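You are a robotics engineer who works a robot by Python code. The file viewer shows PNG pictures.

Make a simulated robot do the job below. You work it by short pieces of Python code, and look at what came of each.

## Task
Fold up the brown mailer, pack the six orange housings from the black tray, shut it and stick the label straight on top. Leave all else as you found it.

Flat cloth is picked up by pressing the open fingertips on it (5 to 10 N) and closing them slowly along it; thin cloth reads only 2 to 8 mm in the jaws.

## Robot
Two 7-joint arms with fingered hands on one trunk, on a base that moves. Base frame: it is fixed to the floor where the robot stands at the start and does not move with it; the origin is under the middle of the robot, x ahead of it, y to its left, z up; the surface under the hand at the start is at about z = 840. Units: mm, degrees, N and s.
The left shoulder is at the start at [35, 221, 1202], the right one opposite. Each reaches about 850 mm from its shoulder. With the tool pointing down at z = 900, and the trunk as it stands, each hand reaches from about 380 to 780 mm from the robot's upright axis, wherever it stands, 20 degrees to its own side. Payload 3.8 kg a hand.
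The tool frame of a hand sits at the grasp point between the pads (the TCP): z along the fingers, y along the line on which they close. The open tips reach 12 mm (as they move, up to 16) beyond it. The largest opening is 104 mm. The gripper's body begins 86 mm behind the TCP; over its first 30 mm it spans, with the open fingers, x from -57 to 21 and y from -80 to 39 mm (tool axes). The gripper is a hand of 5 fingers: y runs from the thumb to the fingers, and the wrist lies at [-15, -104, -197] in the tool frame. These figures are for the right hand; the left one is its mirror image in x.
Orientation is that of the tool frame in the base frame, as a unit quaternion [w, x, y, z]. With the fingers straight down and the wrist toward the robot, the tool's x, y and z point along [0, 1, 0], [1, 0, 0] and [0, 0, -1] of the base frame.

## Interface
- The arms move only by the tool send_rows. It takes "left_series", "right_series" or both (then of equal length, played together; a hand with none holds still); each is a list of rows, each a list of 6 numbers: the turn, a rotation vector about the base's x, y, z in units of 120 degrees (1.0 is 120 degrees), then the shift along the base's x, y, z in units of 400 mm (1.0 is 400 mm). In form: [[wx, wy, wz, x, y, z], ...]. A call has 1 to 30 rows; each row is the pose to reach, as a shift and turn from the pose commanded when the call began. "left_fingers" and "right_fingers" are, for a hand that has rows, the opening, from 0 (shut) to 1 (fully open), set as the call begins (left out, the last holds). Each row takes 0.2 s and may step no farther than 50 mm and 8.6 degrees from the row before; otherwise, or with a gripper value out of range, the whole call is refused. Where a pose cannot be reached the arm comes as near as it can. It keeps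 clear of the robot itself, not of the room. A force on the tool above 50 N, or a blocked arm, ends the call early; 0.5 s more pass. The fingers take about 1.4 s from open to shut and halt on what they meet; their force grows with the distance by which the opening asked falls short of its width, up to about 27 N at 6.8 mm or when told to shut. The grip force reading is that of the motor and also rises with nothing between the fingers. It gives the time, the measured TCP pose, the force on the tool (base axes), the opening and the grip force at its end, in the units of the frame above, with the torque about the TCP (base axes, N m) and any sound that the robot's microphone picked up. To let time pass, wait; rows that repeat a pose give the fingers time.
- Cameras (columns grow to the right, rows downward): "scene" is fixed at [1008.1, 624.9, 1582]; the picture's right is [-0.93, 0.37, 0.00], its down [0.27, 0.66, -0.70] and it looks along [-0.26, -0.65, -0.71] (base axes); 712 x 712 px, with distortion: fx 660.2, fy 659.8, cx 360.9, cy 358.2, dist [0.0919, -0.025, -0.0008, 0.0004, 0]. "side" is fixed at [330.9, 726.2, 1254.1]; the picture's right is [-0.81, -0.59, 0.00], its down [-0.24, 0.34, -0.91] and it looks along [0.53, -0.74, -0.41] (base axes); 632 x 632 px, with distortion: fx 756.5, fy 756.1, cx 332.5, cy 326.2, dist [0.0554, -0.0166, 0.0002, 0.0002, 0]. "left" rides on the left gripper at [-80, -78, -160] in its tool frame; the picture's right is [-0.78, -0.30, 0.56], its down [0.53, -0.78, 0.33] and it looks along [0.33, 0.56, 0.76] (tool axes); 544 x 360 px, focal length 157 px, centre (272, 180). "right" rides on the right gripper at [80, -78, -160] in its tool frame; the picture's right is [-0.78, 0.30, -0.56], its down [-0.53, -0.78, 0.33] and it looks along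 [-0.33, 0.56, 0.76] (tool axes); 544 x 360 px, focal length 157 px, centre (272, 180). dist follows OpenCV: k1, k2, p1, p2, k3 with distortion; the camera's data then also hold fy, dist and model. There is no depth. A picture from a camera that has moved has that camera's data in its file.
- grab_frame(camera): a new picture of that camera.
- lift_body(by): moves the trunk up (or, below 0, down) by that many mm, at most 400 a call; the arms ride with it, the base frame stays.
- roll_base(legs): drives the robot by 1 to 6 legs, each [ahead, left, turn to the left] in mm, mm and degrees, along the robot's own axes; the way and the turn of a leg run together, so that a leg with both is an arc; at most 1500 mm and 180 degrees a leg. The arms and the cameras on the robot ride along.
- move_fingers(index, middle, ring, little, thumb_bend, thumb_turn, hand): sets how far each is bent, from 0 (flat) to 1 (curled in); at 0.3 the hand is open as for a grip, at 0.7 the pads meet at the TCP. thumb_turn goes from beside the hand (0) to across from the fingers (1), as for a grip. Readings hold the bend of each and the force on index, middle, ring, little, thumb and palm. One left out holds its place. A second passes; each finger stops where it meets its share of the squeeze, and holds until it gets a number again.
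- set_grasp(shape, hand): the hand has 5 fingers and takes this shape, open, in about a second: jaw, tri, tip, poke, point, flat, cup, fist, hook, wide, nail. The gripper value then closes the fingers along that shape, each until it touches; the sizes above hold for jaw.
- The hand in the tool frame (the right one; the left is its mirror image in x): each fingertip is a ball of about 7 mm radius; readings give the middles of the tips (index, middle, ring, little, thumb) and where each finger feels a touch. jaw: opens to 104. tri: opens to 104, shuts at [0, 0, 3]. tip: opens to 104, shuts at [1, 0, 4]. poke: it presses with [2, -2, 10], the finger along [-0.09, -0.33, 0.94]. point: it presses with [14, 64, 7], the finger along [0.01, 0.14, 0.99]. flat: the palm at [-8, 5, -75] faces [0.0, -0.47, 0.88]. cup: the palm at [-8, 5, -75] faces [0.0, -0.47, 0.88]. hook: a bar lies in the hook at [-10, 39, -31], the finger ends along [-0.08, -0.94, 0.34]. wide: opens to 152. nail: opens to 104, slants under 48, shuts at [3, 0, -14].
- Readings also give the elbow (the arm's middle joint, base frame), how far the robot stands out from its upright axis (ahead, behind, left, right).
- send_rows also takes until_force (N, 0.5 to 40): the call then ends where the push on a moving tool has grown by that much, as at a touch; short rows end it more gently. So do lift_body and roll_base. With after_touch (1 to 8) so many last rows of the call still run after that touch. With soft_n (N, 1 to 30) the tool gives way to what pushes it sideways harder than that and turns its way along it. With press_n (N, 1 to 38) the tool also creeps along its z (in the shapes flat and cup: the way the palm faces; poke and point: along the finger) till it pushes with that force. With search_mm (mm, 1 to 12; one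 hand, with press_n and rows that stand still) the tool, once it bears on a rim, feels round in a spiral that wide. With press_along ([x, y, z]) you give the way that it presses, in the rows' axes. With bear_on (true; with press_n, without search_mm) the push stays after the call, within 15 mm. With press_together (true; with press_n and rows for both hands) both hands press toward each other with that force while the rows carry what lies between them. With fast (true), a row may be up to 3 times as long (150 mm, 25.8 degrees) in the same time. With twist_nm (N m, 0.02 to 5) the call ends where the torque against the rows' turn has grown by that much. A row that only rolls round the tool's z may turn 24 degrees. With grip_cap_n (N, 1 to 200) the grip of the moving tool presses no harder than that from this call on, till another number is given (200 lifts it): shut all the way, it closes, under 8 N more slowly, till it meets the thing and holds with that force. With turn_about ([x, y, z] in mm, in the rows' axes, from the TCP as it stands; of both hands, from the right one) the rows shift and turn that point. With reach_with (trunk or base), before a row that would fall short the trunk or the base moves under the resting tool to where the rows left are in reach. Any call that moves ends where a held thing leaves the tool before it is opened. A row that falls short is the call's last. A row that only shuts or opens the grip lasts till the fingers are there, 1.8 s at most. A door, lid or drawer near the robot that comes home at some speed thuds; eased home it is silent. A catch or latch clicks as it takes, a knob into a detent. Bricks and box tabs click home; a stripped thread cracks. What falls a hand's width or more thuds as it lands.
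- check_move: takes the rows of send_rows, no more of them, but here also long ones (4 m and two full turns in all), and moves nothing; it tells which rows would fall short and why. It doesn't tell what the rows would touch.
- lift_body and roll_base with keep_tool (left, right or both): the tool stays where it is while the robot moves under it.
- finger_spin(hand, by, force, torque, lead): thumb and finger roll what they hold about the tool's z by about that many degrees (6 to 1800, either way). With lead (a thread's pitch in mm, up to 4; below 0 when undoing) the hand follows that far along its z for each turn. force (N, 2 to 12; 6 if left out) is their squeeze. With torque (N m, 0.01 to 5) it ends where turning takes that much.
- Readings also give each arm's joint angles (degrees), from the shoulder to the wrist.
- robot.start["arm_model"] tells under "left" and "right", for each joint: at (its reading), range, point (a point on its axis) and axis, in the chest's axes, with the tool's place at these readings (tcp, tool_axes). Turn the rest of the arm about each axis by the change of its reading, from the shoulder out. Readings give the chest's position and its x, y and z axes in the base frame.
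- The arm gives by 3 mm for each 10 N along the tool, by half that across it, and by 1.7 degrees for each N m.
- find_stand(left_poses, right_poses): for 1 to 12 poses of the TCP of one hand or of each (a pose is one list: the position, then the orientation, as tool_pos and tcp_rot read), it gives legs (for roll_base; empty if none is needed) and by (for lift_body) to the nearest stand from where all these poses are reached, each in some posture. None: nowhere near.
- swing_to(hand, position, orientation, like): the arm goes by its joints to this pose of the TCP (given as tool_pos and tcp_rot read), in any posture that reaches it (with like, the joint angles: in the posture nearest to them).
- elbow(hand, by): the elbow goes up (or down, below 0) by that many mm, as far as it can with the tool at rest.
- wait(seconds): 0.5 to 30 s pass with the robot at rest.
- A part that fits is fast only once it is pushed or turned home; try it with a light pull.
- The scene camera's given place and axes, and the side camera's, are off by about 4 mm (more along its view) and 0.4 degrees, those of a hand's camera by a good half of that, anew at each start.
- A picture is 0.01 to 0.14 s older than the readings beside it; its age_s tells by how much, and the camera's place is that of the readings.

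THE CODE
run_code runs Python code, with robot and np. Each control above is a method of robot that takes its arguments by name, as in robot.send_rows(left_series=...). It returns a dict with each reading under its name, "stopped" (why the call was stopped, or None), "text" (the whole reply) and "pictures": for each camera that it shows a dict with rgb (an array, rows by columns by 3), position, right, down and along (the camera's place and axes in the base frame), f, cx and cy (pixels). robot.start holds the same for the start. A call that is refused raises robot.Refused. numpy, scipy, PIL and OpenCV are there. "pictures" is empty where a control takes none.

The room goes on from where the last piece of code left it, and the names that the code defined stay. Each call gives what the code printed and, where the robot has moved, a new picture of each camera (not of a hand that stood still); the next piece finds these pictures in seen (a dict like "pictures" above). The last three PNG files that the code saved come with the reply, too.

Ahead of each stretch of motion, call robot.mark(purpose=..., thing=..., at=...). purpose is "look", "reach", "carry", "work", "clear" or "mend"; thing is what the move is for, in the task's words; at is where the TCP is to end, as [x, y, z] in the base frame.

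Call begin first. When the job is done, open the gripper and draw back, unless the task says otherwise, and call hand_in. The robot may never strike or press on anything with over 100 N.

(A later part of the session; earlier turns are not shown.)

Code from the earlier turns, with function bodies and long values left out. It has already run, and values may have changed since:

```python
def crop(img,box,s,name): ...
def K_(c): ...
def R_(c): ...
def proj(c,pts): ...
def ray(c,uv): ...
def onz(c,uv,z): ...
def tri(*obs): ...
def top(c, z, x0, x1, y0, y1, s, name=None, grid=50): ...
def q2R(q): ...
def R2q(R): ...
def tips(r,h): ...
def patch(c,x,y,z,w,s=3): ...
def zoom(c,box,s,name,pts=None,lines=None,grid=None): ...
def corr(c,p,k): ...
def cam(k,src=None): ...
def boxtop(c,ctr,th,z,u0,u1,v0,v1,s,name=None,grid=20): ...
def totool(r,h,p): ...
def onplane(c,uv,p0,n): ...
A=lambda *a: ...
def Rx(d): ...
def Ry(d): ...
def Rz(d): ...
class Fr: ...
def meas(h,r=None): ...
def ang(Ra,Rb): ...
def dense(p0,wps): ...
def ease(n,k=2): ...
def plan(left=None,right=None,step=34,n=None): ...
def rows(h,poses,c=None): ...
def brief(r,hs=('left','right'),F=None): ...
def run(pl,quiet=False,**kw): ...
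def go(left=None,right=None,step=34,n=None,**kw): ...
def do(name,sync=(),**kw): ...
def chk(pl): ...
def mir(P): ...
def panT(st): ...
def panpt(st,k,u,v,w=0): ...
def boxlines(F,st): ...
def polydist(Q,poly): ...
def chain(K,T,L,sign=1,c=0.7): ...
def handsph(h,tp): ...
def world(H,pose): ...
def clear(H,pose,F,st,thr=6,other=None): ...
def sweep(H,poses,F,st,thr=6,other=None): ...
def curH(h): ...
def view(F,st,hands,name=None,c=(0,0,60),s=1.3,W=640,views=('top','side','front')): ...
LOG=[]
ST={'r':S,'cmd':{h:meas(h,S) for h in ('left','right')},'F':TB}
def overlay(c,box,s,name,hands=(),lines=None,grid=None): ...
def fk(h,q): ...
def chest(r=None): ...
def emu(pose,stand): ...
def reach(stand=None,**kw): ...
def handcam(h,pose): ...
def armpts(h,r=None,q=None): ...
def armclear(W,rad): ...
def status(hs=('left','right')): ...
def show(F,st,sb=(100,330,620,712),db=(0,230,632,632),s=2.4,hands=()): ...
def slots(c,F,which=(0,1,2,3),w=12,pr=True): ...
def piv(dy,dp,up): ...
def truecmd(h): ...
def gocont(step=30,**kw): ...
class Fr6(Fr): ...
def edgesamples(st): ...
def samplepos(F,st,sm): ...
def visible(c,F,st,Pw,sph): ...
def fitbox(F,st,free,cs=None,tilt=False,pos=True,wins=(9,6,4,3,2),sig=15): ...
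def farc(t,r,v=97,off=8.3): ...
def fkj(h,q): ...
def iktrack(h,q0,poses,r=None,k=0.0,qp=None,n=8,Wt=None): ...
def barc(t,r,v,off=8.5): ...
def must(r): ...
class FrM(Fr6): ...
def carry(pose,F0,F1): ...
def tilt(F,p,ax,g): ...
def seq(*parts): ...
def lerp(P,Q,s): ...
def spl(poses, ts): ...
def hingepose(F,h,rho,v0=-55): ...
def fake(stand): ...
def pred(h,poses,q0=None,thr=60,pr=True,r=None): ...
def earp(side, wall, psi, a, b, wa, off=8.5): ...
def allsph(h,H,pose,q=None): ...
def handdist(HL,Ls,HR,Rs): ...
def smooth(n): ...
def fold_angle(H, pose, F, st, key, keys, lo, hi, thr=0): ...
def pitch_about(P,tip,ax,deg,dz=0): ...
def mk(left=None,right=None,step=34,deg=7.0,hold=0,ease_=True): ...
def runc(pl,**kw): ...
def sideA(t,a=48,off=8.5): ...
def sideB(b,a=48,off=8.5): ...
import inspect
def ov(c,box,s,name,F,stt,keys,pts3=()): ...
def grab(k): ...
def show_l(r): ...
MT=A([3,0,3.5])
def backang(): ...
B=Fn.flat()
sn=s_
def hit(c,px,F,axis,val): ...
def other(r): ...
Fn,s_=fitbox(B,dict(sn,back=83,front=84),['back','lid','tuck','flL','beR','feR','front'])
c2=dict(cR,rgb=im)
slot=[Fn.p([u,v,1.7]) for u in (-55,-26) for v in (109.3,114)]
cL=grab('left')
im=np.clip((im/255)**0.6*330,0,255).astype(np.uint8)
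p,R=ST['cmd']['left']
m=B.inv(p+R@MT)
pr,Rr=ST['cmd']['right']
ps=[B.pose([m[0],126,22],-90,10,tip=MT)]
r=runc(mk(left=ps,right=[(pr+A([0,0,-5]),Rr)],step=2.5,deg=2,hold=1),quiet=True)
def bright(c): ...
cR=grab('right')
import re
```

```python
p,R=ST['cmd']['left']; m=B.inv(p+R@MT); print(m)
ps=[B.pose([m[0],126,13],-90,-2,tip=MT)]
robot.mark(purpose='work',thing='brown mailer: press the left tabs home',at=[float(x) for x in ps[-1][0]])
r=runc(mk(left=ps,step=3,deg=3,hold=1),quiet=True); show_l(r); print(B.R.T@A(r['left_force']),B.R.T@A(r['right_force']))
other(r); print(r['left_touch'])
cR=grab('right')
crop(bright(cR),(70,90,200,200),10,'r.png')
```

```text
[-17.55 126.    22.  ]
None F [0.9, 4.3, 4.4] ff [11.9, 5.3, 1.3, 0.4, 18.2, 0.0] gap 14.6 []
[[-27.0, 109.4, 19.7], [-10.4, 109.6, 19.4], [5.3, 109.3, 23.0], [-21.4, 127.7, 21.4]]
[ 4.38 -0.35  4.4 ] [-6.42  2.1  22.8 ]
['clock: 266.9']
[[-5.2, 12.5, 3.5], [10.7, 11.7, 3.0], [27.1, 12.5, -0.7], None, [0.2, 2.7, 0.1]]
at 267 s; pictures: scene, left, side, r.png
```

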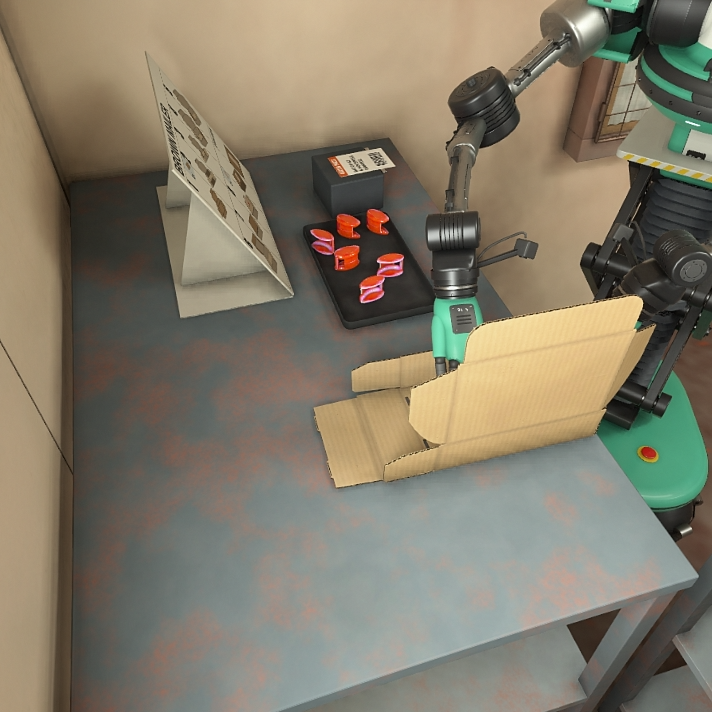

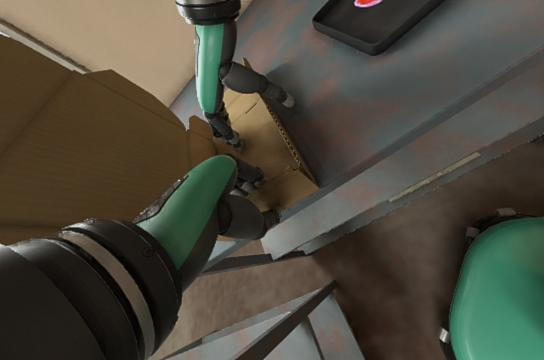

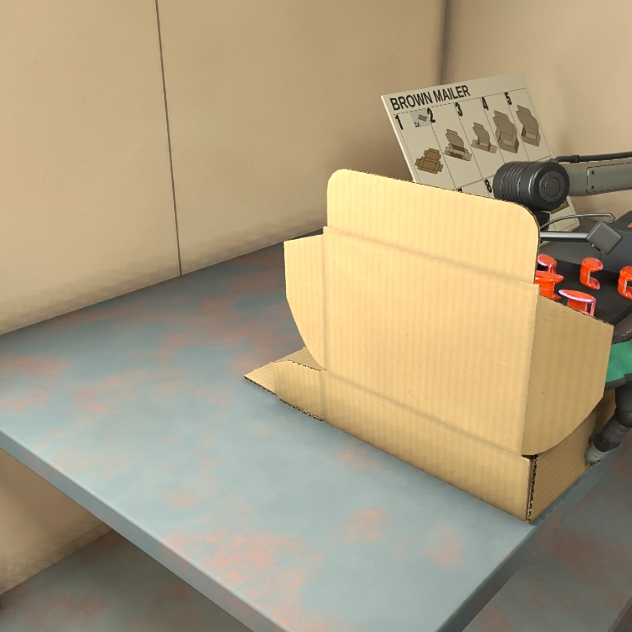

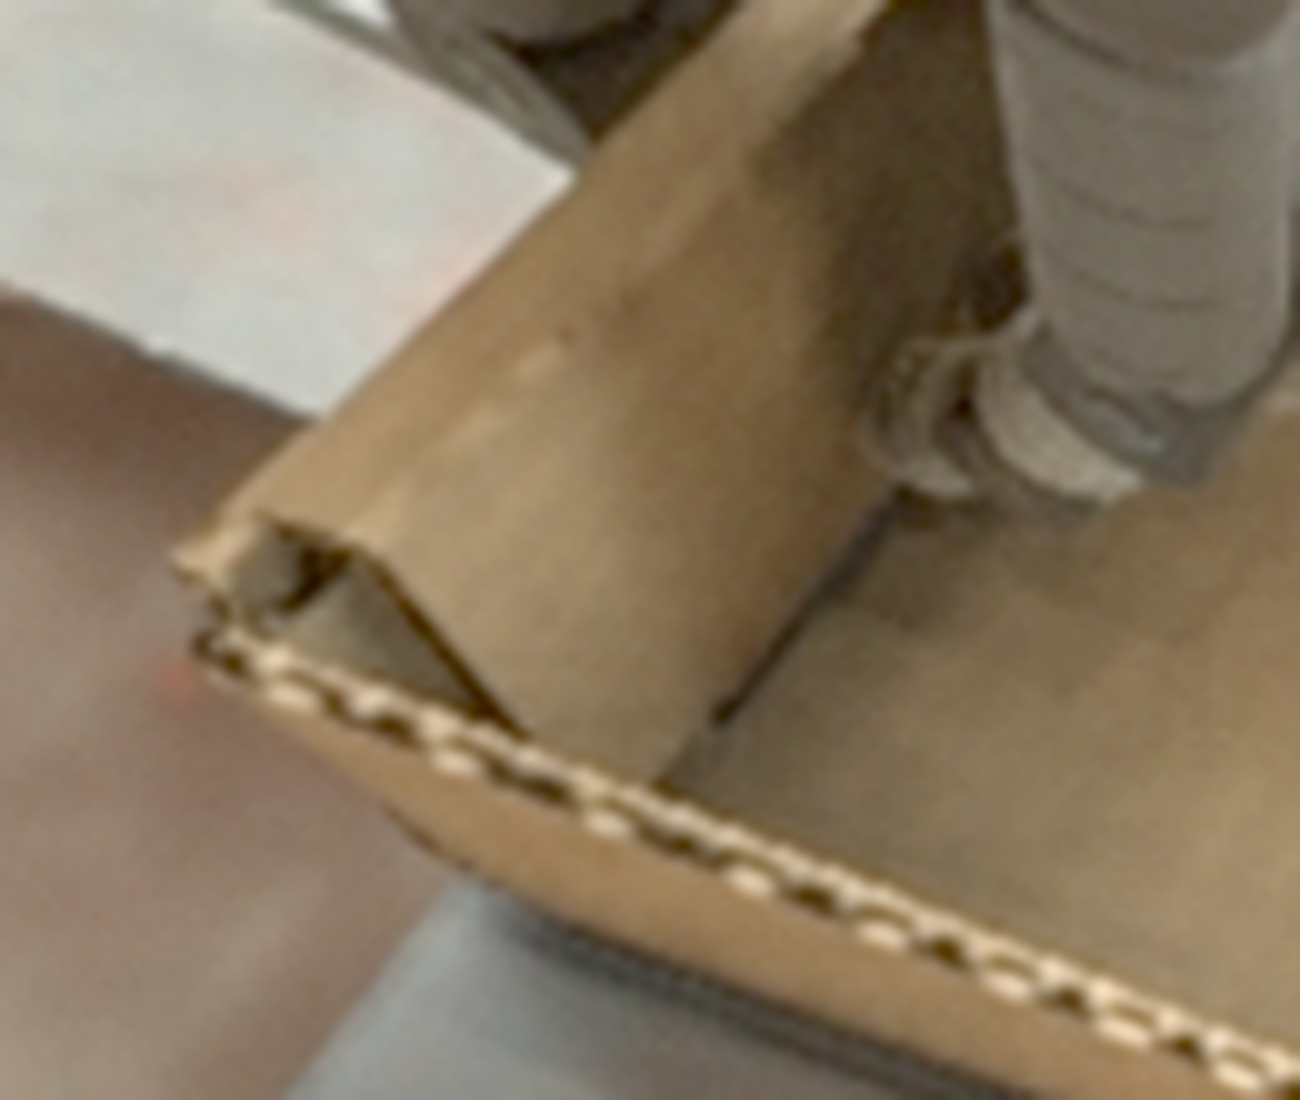

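```python
p,R=ST['cmd']['left']; m=B.inv(p+R@MT); print(m)
ps=[B.pose([m[0],125,2],-90,-8,tip=MT)]
r=runc(mk(left=ps,step=3,deg=3,hold=1),quiet=True); show_l(r); print(B.R.T@A(r['left_force']),B.R.T@A(r['right_force']))
other(r); print(r['left_touch'])
cR=grab('right')
crop(bright(cR),(70,90,200,200),10,'r.png')
```

```text
[-17.55 126.    13.  ]
None F [-6.1, 4.1, 23.9] ff [13.5, 6.9, 0.5, 0.1, 28.0, 0.0] gap 12.6 []
[[-27.5, 109.2, 17.6], [-10.9, 108.8, 17.0], [5.6, 107.2, 22.1], [-21.8, 126.7, 21.5]]
[ 3.29  6.57 23.9 ] [-4.13 -0.02 19.  ]
['clock: 270.8']
[[-6.1, 11.1, 3.9], [9.8, 11.0, 3.0], [27.1, 10.6, -0.7], None, [-0.6, 0.6, 0.3]]
at 271 s; pictures: scene, left, side, r.png
```

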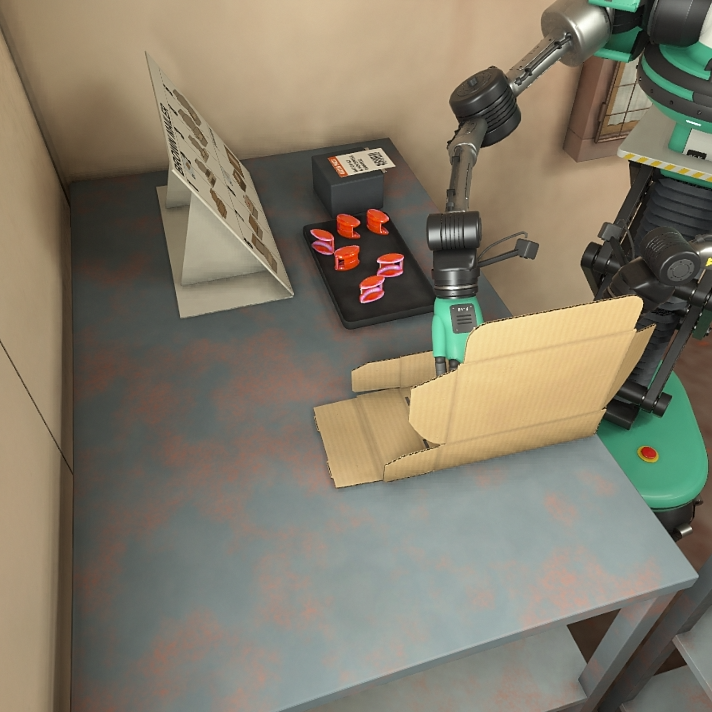

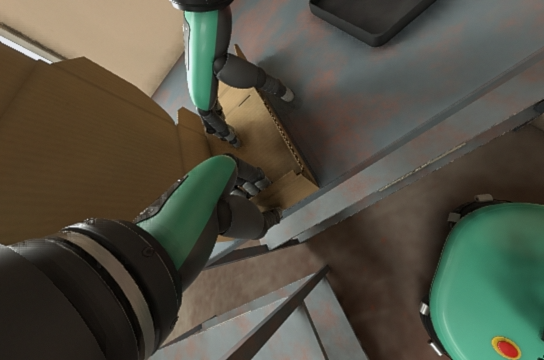

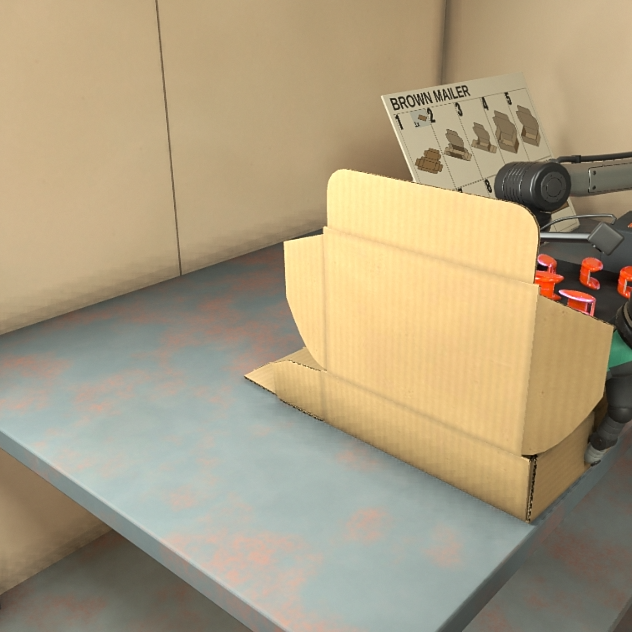

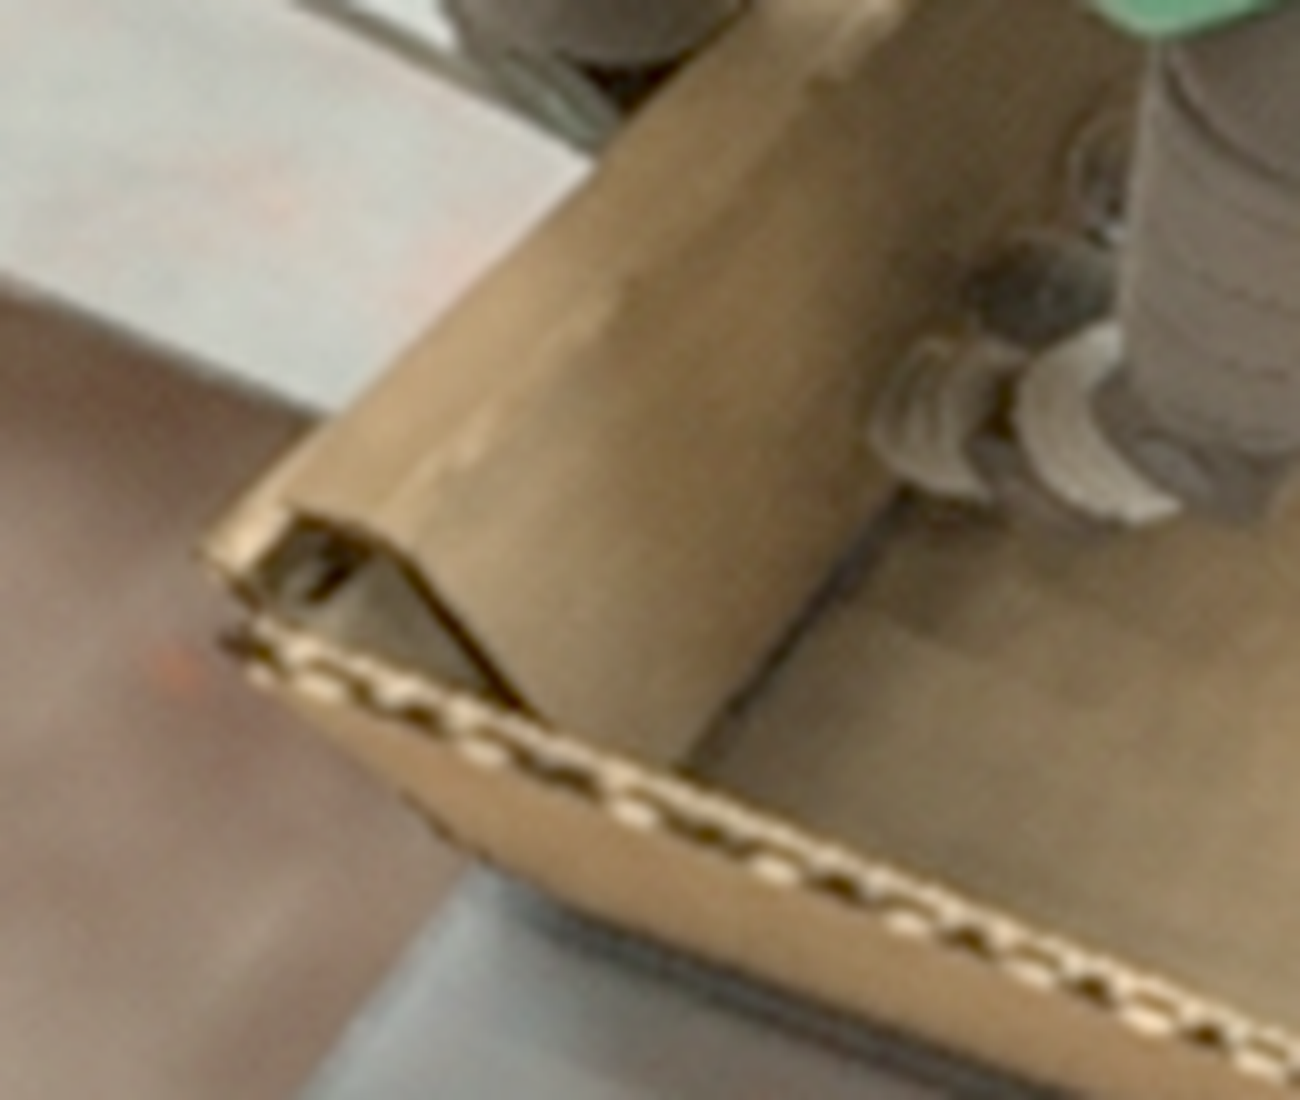

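```python
p,R=ST['cmd']['left']; m=B.inv(p+R@MT)
r=runc(mk(left=[B.pose([m[0]-3,123,16],-90,-4,tip=MT)],step=6,deg=3),quiet=True); show_l(r); print(B.R.T@A(r['left_force'])); other(r)
r=runc(mk(left=[B.pose([m[0]-3,119,19],-90,-4,tip=MT)],step=2,deg=3,hold=1),left_fingers=0.22,quiet=True); show_l(r); print(B.R.T@A(r['left_force'])); other(r)
cR=grab('right'); cS=grab('side')
crop(bright(cR),(70,90,200,200),10,'r.png')
crop(bright(cS),(500,420,570,490),14,'d.png')
```

```text
None F [-4.6, 5.3, 2.6] ff [11.3, 5.5, 0.6, 0.5, 22.6, 0.0] gap 12.2 []
[[-29.1, 110.0, 19.2], [-11.7, 108.3, 18.7], [4.1, 107.0, 22.8], [-22.9, 127.4, 22.5]]
[4.67 5.24 2.6 ]
['clock: 274.3']
None F [1.4, -0.7, 0.3] ff [0.8, 1.0, 0.8, 0.0, 1.4, 0.0] gap 18.2 []
[[-31.6, 102.8, 19.0], [-15.4, 103.5, 19.0], [0.0, 104.2, 23.7], [-25.7, 129.1, 22.3]]
[-0.52 -1.48  0.3 ]
['clock: 277.7']
at 278 s; pictures: scene, left, side, r.png, d.png
```

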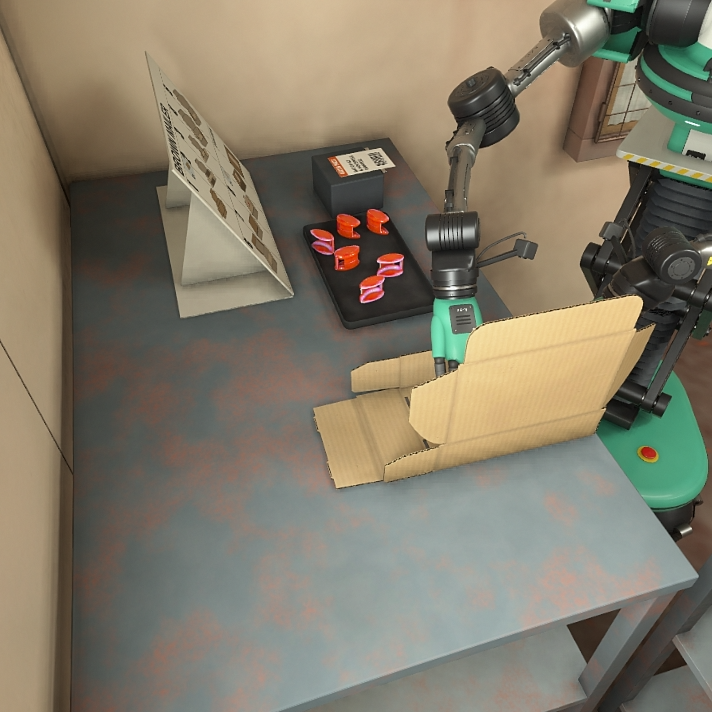

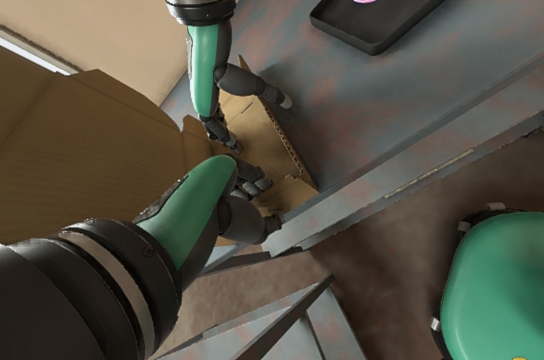

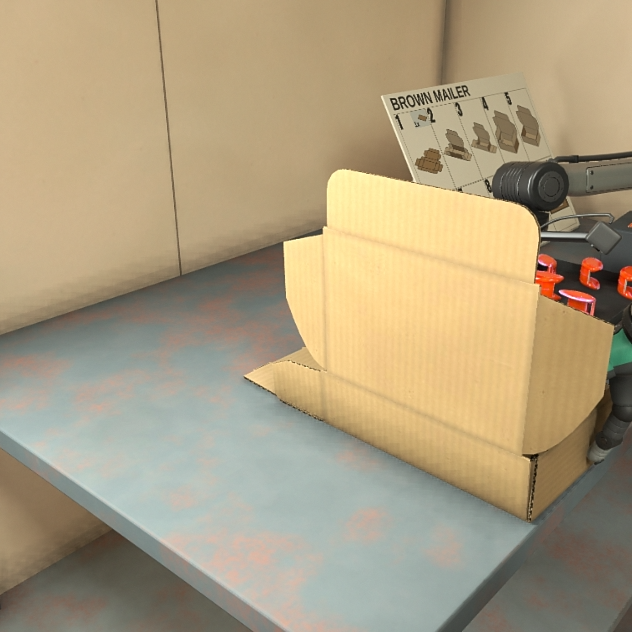

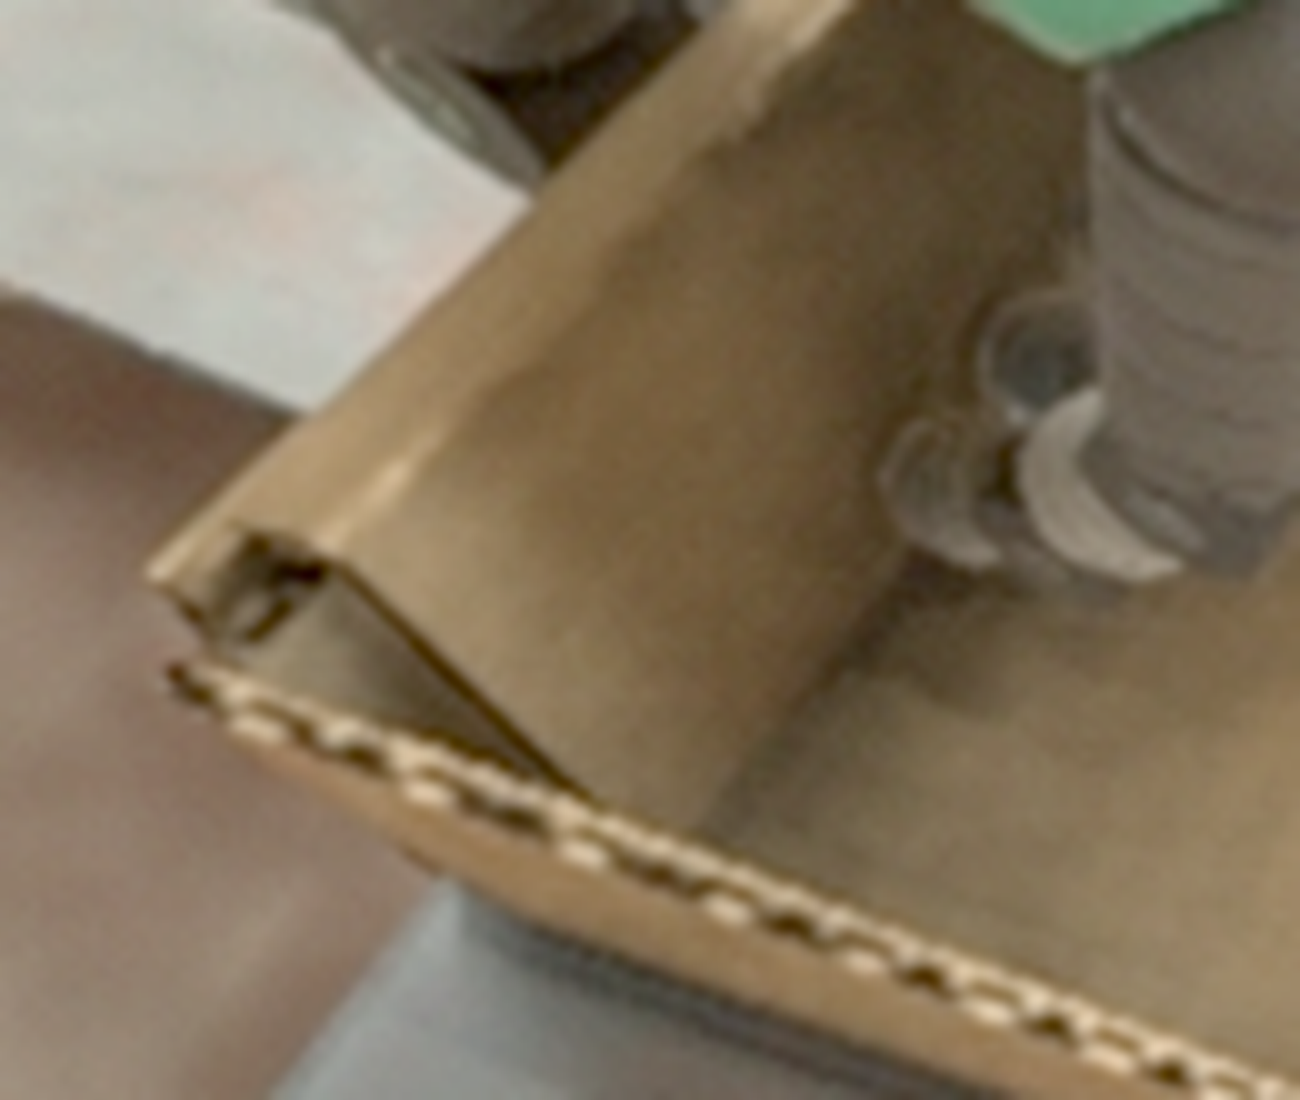

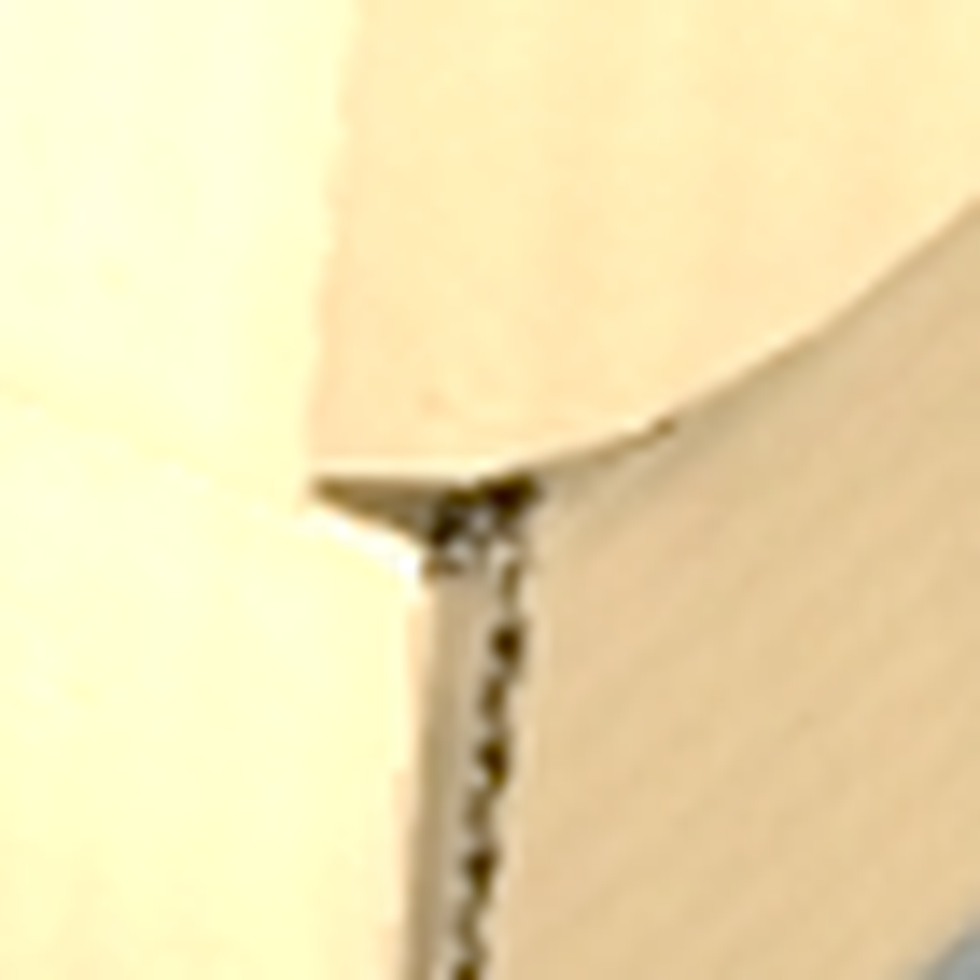

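```python
p,R=ST['cmd']['left']; m=B.inv(p+R@MT)
r=runc(mk(left=[B.pose([m[0],116,24],-90,-3,tip=MT)],step=3,deg=3,hold=1),left_fingers=0.34,quiet=True); show_l(r); print(B.R.T@A(r['left_force'])); other(r)
cR=grab('right'); cS=grab('side')
crop(bright(cR),(70,90,200,200),10,'r.png')
```

```text
None F [0.6, -0.1, -0.4] ff [0.5, 0.9, 0.1, 0.0, 0.0, 0.0] gap 34.9 []
[[-31.5, 91.2, 23.2], [-13.8, 92.2, 21.7], [1.4, 91.6, 27.7], [-24.7, 142.3, 27.8]]
[-0.02 -0.61 -0.4 ]
['clock: 281.4']
at 282 s; pictures: scene, left, side, r.png
```

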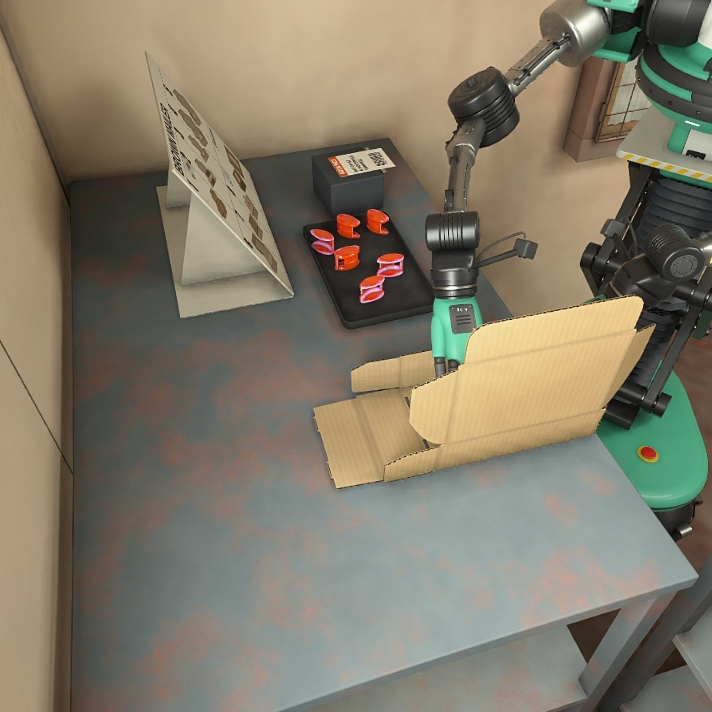

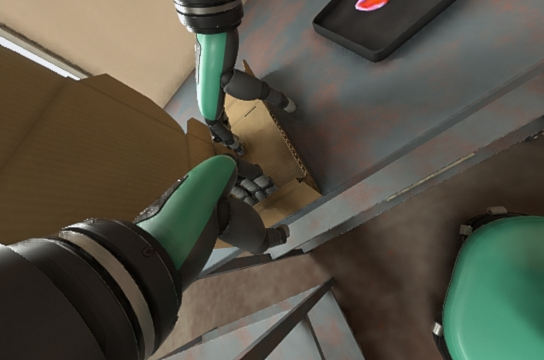

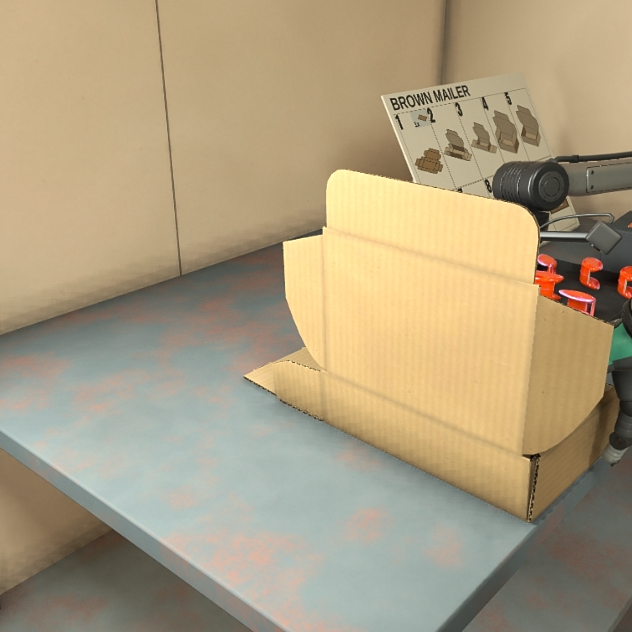

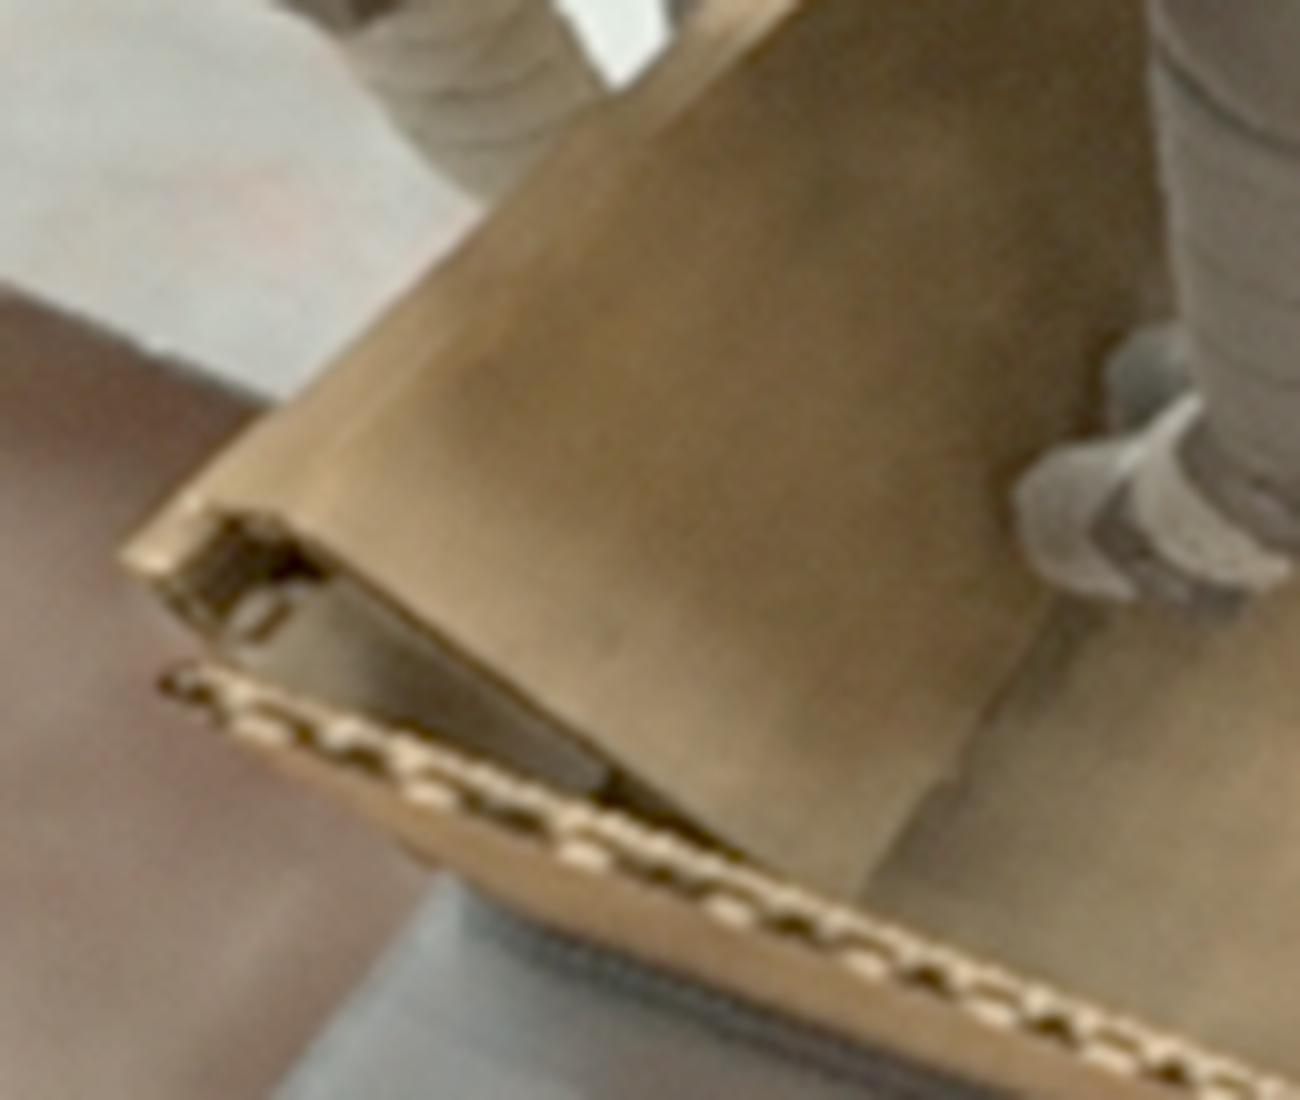

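```python
Fn,s_=fitbox(B,dict(sn,back=83,front=84),['back','lid','tuck','flL','beR','feR','front'])
print(B.inv(Fn.o),Fn.th-B.th)
B=Fn.flat(); sn=s_
print(np.round([B.inv(p) for p in tips(ST['r'],'left')],1)[[0,1,4]])
print(np.round([B.inv(p) for p in tips(ST['r'],'right')],1)[[1,4]])
VR=A([-2.5,59,3.5])
Lp=B.pose([-5,120,19],-90,-2,tip=MT)
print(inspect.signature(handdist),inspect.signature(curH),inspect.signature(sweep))
HL=curH('left'); HR=curH('right')
for yaw_,pit_,uu in [(0,10,-50),(0,20,-48),(-10,15,-50),(10,15,-50)]:
    psR=[B.pose([5,-35,70],-4,-3,tip=VR),B.pose([-25,0,125],yaw_*0.5,pit_*0.6,tip=VR),B.pose([uu-4,80,125],yaw_,pit_,tip=VR),B.pose([uu,114,100],yaw_,pit_,tip=VR),B.pose([uu,114,68],yaw_,pit_,tip=VR)]
    print(yaw_,pit_,[np.round(B.inv(p+R@A([0,-60,2])),0).tolist() for p,R in psR])
    pred('right',psR)
    print([handdist(HL,[Lp],HR,[q]) for q in psR])
```

```text
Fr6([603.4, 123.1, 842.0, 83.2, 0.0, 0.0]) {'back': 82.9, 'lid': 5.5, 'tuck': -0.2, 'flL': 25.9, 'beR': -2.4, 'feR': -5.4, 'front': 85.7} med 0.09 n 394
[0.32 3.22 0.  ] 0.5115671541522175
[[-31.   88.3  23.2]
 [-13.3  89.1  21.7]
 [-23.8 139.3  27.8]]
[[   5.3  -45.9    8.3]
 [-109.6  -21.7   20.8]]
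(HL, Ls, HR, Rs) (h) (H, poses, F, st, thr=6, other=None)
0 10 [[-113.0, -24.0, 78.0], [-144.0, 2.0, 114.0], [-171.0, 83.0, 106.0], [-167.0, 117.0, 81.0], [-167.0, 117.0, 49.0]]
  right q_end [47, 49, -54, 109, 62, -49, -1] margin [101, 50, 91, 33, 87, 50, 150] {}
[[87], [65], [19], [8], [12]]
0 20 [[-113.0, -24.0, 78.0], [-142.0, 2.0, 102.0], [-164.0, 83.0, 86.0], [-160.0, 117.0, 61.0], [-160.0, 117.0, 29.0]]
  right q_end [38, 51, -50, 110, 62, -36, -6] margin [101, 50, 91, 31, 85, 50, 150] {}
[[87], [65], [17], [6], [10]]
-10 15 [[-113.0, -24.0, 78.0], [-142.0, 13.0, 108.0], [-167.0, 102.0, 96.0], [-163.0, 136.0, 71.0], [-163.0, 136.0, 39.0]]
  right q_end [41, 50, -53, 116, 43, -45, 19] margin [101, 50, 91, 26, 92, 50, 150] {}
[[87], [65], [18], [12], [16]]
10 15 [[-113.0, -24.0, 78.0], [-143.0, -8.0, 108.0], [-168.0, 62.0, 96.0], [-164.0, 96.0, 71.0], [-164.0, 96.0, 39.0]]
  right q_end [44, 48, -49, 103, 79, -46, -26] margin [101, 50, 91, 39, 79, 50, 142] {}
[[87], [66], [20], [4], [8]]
at 284 s; pictures: none, as the robot has not moved
```

```python
uL=-2
print(sweep(HL,[B.pose([uL,120,19],-90,-2,tip=MT),B.pose([uL,123,22],-90,10,tip=MT)],B,dict(sn,outL=90,brL=80,inL=90),thr=12))
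q=B.pose([uL,123,22],-90,10,tip=MT)
robot.mark(purpose='work',thing='brown mailer: press the left inner wall out against the ears',at=[float(x) for x in q[0]])
r=runc(mk(left=[B.pose([uL,113,21],-90,0,tip=MT)],step=8),quiet=True); must(r)
r=runc(mk(left=[B.pose([uL,116,20],-90,1,tip=MT),q],step=2.5,deg=2.5,hold=1),left_fingers=0.0,quiet=True); show_l(r); print(B.R.T@A(r['left_force'])); other(r); print(r['left_touch'])
cR=grab('right')
crop(bright(cR),(70,70,220,200),9,'r.png')
```

```text
near: {'indexD-base': (8.8, 0), 'middleD-base': (7.3, 0), 'indexM-inL': (2.0, 1), 'indexD-inL': (0.1, 1), 'middleM-inL': (0.7, 1), 'middleD-inL': (-0.8, 1), 'ringD-inL': (-0.6, 1), 'littleD-inL': (0.9, 1), 'indexD-table': (10.6, 0), 'middleD-table': (9.1, 0), 'indexP-feL': (9.2, 1), 'indexM-feL': (6.2, 1), 'indexD-feL': (8.0, 1), 'middleM-feL': (10.0, 1), 'middleD-feL': (11.2, 1), 'middleM-beL': (10.1, 1), 'middleD-beL': (11.2, 1), 'ringD-beL': (10.6, 1), 'littleM-beL': (10.8, 1), 'littleD-beL': (9.6, 1), 'indexP-outL': (8.8, 1), 'indexM-outL': (9.3, 1), 'middleP-outL': (8.0, 1), 'middleM-outL': (8.5, 1), 'middleD-outL': (11.2, 1), 'ringD-outL': (11.6, 1), 'littleD-outL': (11.0, 1), 'indexP-brL': (2.8, 1), 'indexM-brL': (3.3, 1), 'middleP-brL': (2.0, 1), 'middleM-brL': (2.5, 1), 'littleP-brL': (8.3, 1), 'littleM-brL': (6.3, 1), 'littleD-brL': (9.6, 1), 'indexP-inL': (2.8, 1), 'middleP-inL': (2.0, 1), 'ringM-inL': (8.9, 1), 'littleP-inL': (8.3, 1), 'littleM-inL': (5.4, 1)}
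{('indexD', 'base'): (8.8, 0), ('middleD', 'base'): (7.3, 0), ('indexM', 'inL'): (2.0, 1), ('indexD', 'inL'): (0.1, 1), ('middleM', 'inL'): (0.7, 1), ('middleD', 'inL'): (-0.8, 1), ('ringD', 'inL'): (-0.6, 1), ('littleD', 'inL'): (0.9, 1), ('indexD', 'table'): (10.6, 0), ('middleD', 'table'): (9.1, 0), ('indexP', 'feL'): (9.2, 1), ('indexM', 'feL'): (6.2, 1), ('indexD', 'feL'): (8.0, 1), ('middleM', 'feL'): (10.0, 1), ('middleD', 'feL'): (11.2, 1), ('middleM', 'beL'): (10.1, 1), ('middleD', 'beL'): (11.2, 1), ('ringD', 'beL'): (10.6, 1), ('littleM', 'beL'): (10.8, 1), ('littleD', 'beL'): (9.6, 1), ('indexP', 'outL'): (8.8, 1), ('indexM', 'outL'): (9.3, 1), ('middleP', 'outL'): (8.0, 1), ('middleM', 'outL'): (8.5, 1), ('middleD', 'outL'): (11.2, 1), ('ringD', 'outL'): (11.6, 1), ('littleD', 'outL'): (11.0, 1), ('indexP', 'brL'): (2.8, 1), ('indexM', 'brL'): (3.3, 1), ('middleP', 'brL'): (2.0, 1), ('middleM', 'brL'): (2.5, 1), ('littleP', 'brL'): (8.3, 1), ('littleM', 'brL'): (6.3, 1), ('littleD', 'brL'): (9.6, 1), ('indexP', 'inL'): (2.8, 1), ('middleP', 'inL'): (2.0, 1), ('ringM', 'inL'): (8.9, 1), ('littleP', 'inL'): (8.3, 1), ('littleM', 'inL'): (5.4, 1)}
None F [-4.0, 0.2, -1.2] ff [9.6, 3.1, 2.1, 2.8, 21.6, 0.1] gap 14.2 []
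[[-12.5, 104.8, 26.5], [5.0, 103.1, 25.9], [22.1, 103.3, 28.9], [-7.4, 121.5, 26.0]]
[-0.27  4.   -1.2 ]
['clock: 287.8']
[[-6.3, 14.0, 2.6], [11.3, 14.0, 1.8], [27.2, 14.5, -1.2], [43.4, 16.5, -12.8], [-0.6, 5.3, 0.6]]
at 288 s; pictures: scene, left, side, r.png
```

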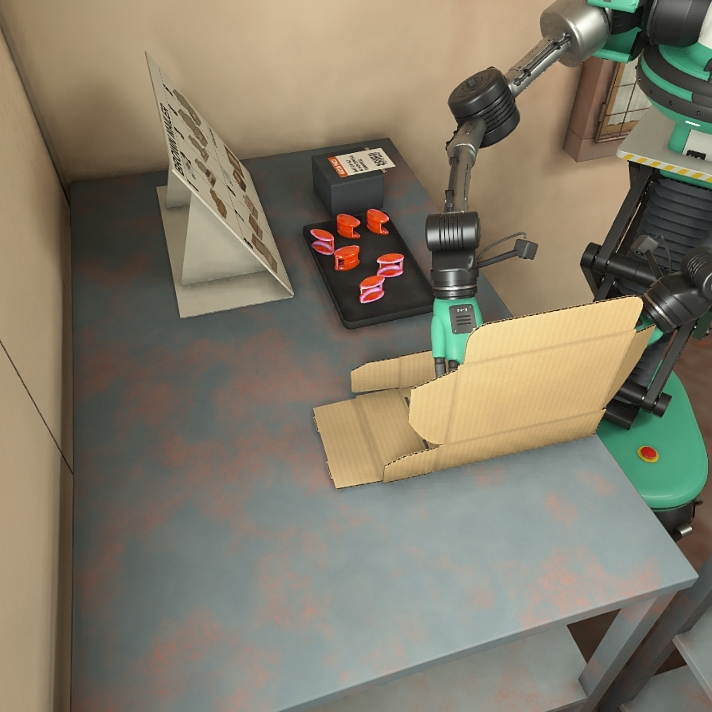

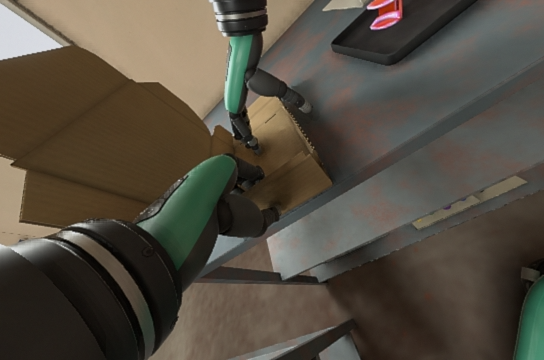

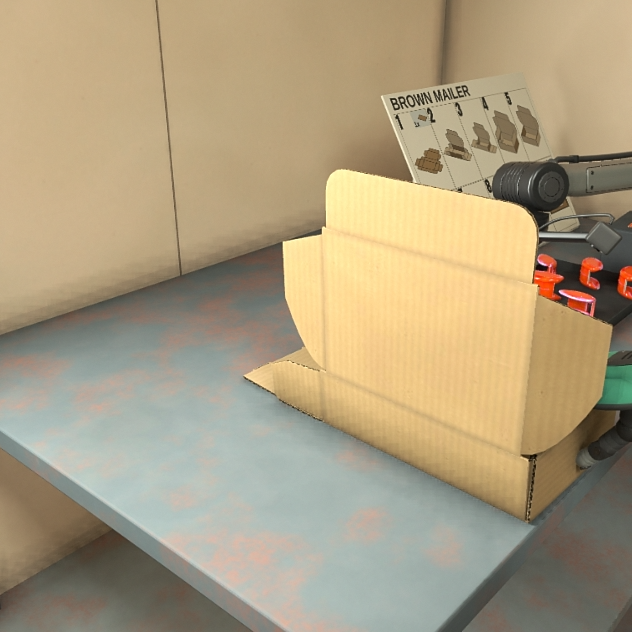

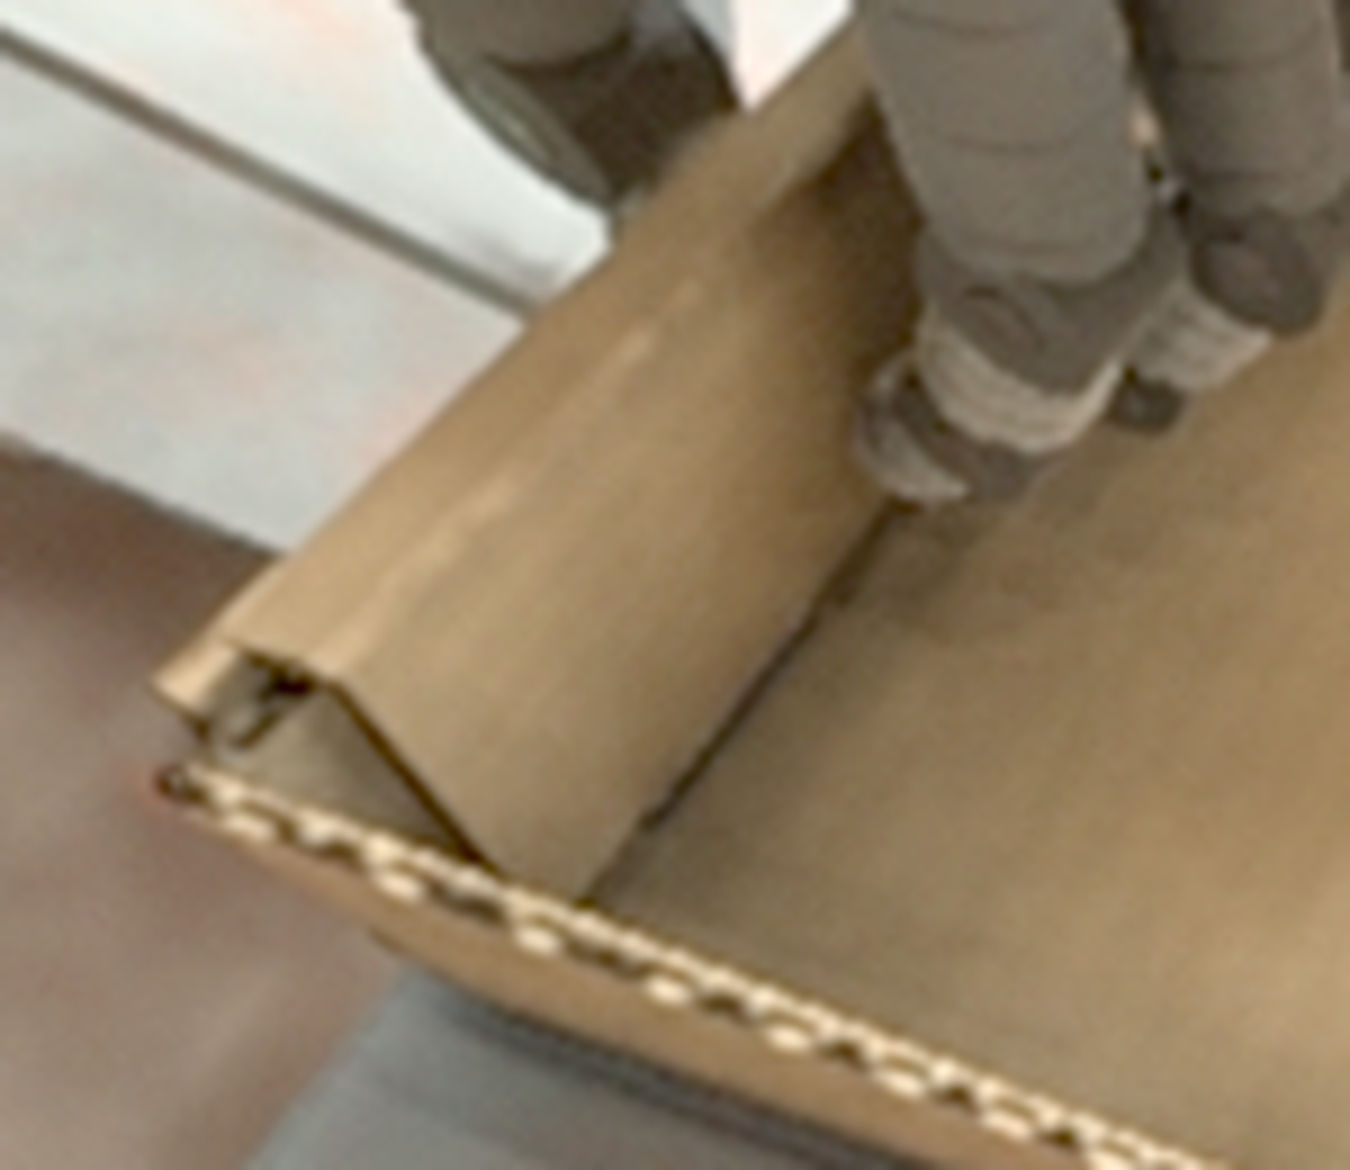

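```python
for px in [(230,640),(335,680),(155,685)]:
    print(np.round(hit(cR,(70+px[0]/9-.5,70+px[1]/9-.5),B,2,66),1))
p,R=ST['cmd']['left']; m=B.inv(p+R@MT)
Lp=B.pose([uL,125,19],-90,4,tip=MT)
yaw_,pit_,uu,vv=-10,15,-55,112.5
psR=[B.pose([0,-38,75],-6,-4,tip=VR),B.pose([-30,0,120],-8,8,tip=VR),B.pose([uu-8,75,112],yaw_,pit_,tip=VR),B.pose([uu,vv,88],yaw_,pit_,tip=VR),B.pose([uu,vv,77],yaw_,pit_,tip=VR)]
HL=curH('left')
print([handdist(HL,[Lp],HR,[q]) for q in psR])
robot.mark(purpose='reach',thing='brown mailer: top of the left side wall',at=[float(x) for x in psR[-1][0]])
r=runc(mk(right=psR,left=[Lp],step=28),quiet=True); show_l(r); print(B.R.T@A(r['left_force']),B.R.T@A(r['right_force']),r['right_finger forces']); other(r)
print(np.round([B.inv(p) for p in tips(r,'right')],1))
cR=grab('right'); cL=grab('left')
crop(bright(cR),(200,80,400,280),6,'r.png')
crop(bright(cL),(220,120,380,280),7,'s.png')
```

```text
[-72.6 116.6  66. ]
[-72.3 111.5  66. ]
[-76.9 117.6  66. ]
[[105], [78], [28], [20], [22]]
None F [0.6, -1.2, 2.6] ff [12.8, 4.7, 1.7, 0.7, 20.0, 0.0] gap 13.3 []
[[-10.6, 100.8, 23.5], [7.2, 102.1, 24.1], [23.7, 102.2, 27.3], [-5.2, 119.5, 25.7]]
[-1.12 -0.74  2.6 ] [-0.39  0.76  0.5 ] [0.0, 0.0, 0.0, 0.0, 0.1, 0.0]
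['clock: 291.6']
[[ -54.3  122.8   77.9]
 [ -55.5  105.9   77.7]
 [ -58.3   89.7   81.6]
 [ -68.1   75.7  100. ]
 [-167.   135.8   51.1]]
at 292 s; pictures: scene, right, left, side, r.png, s.png
```

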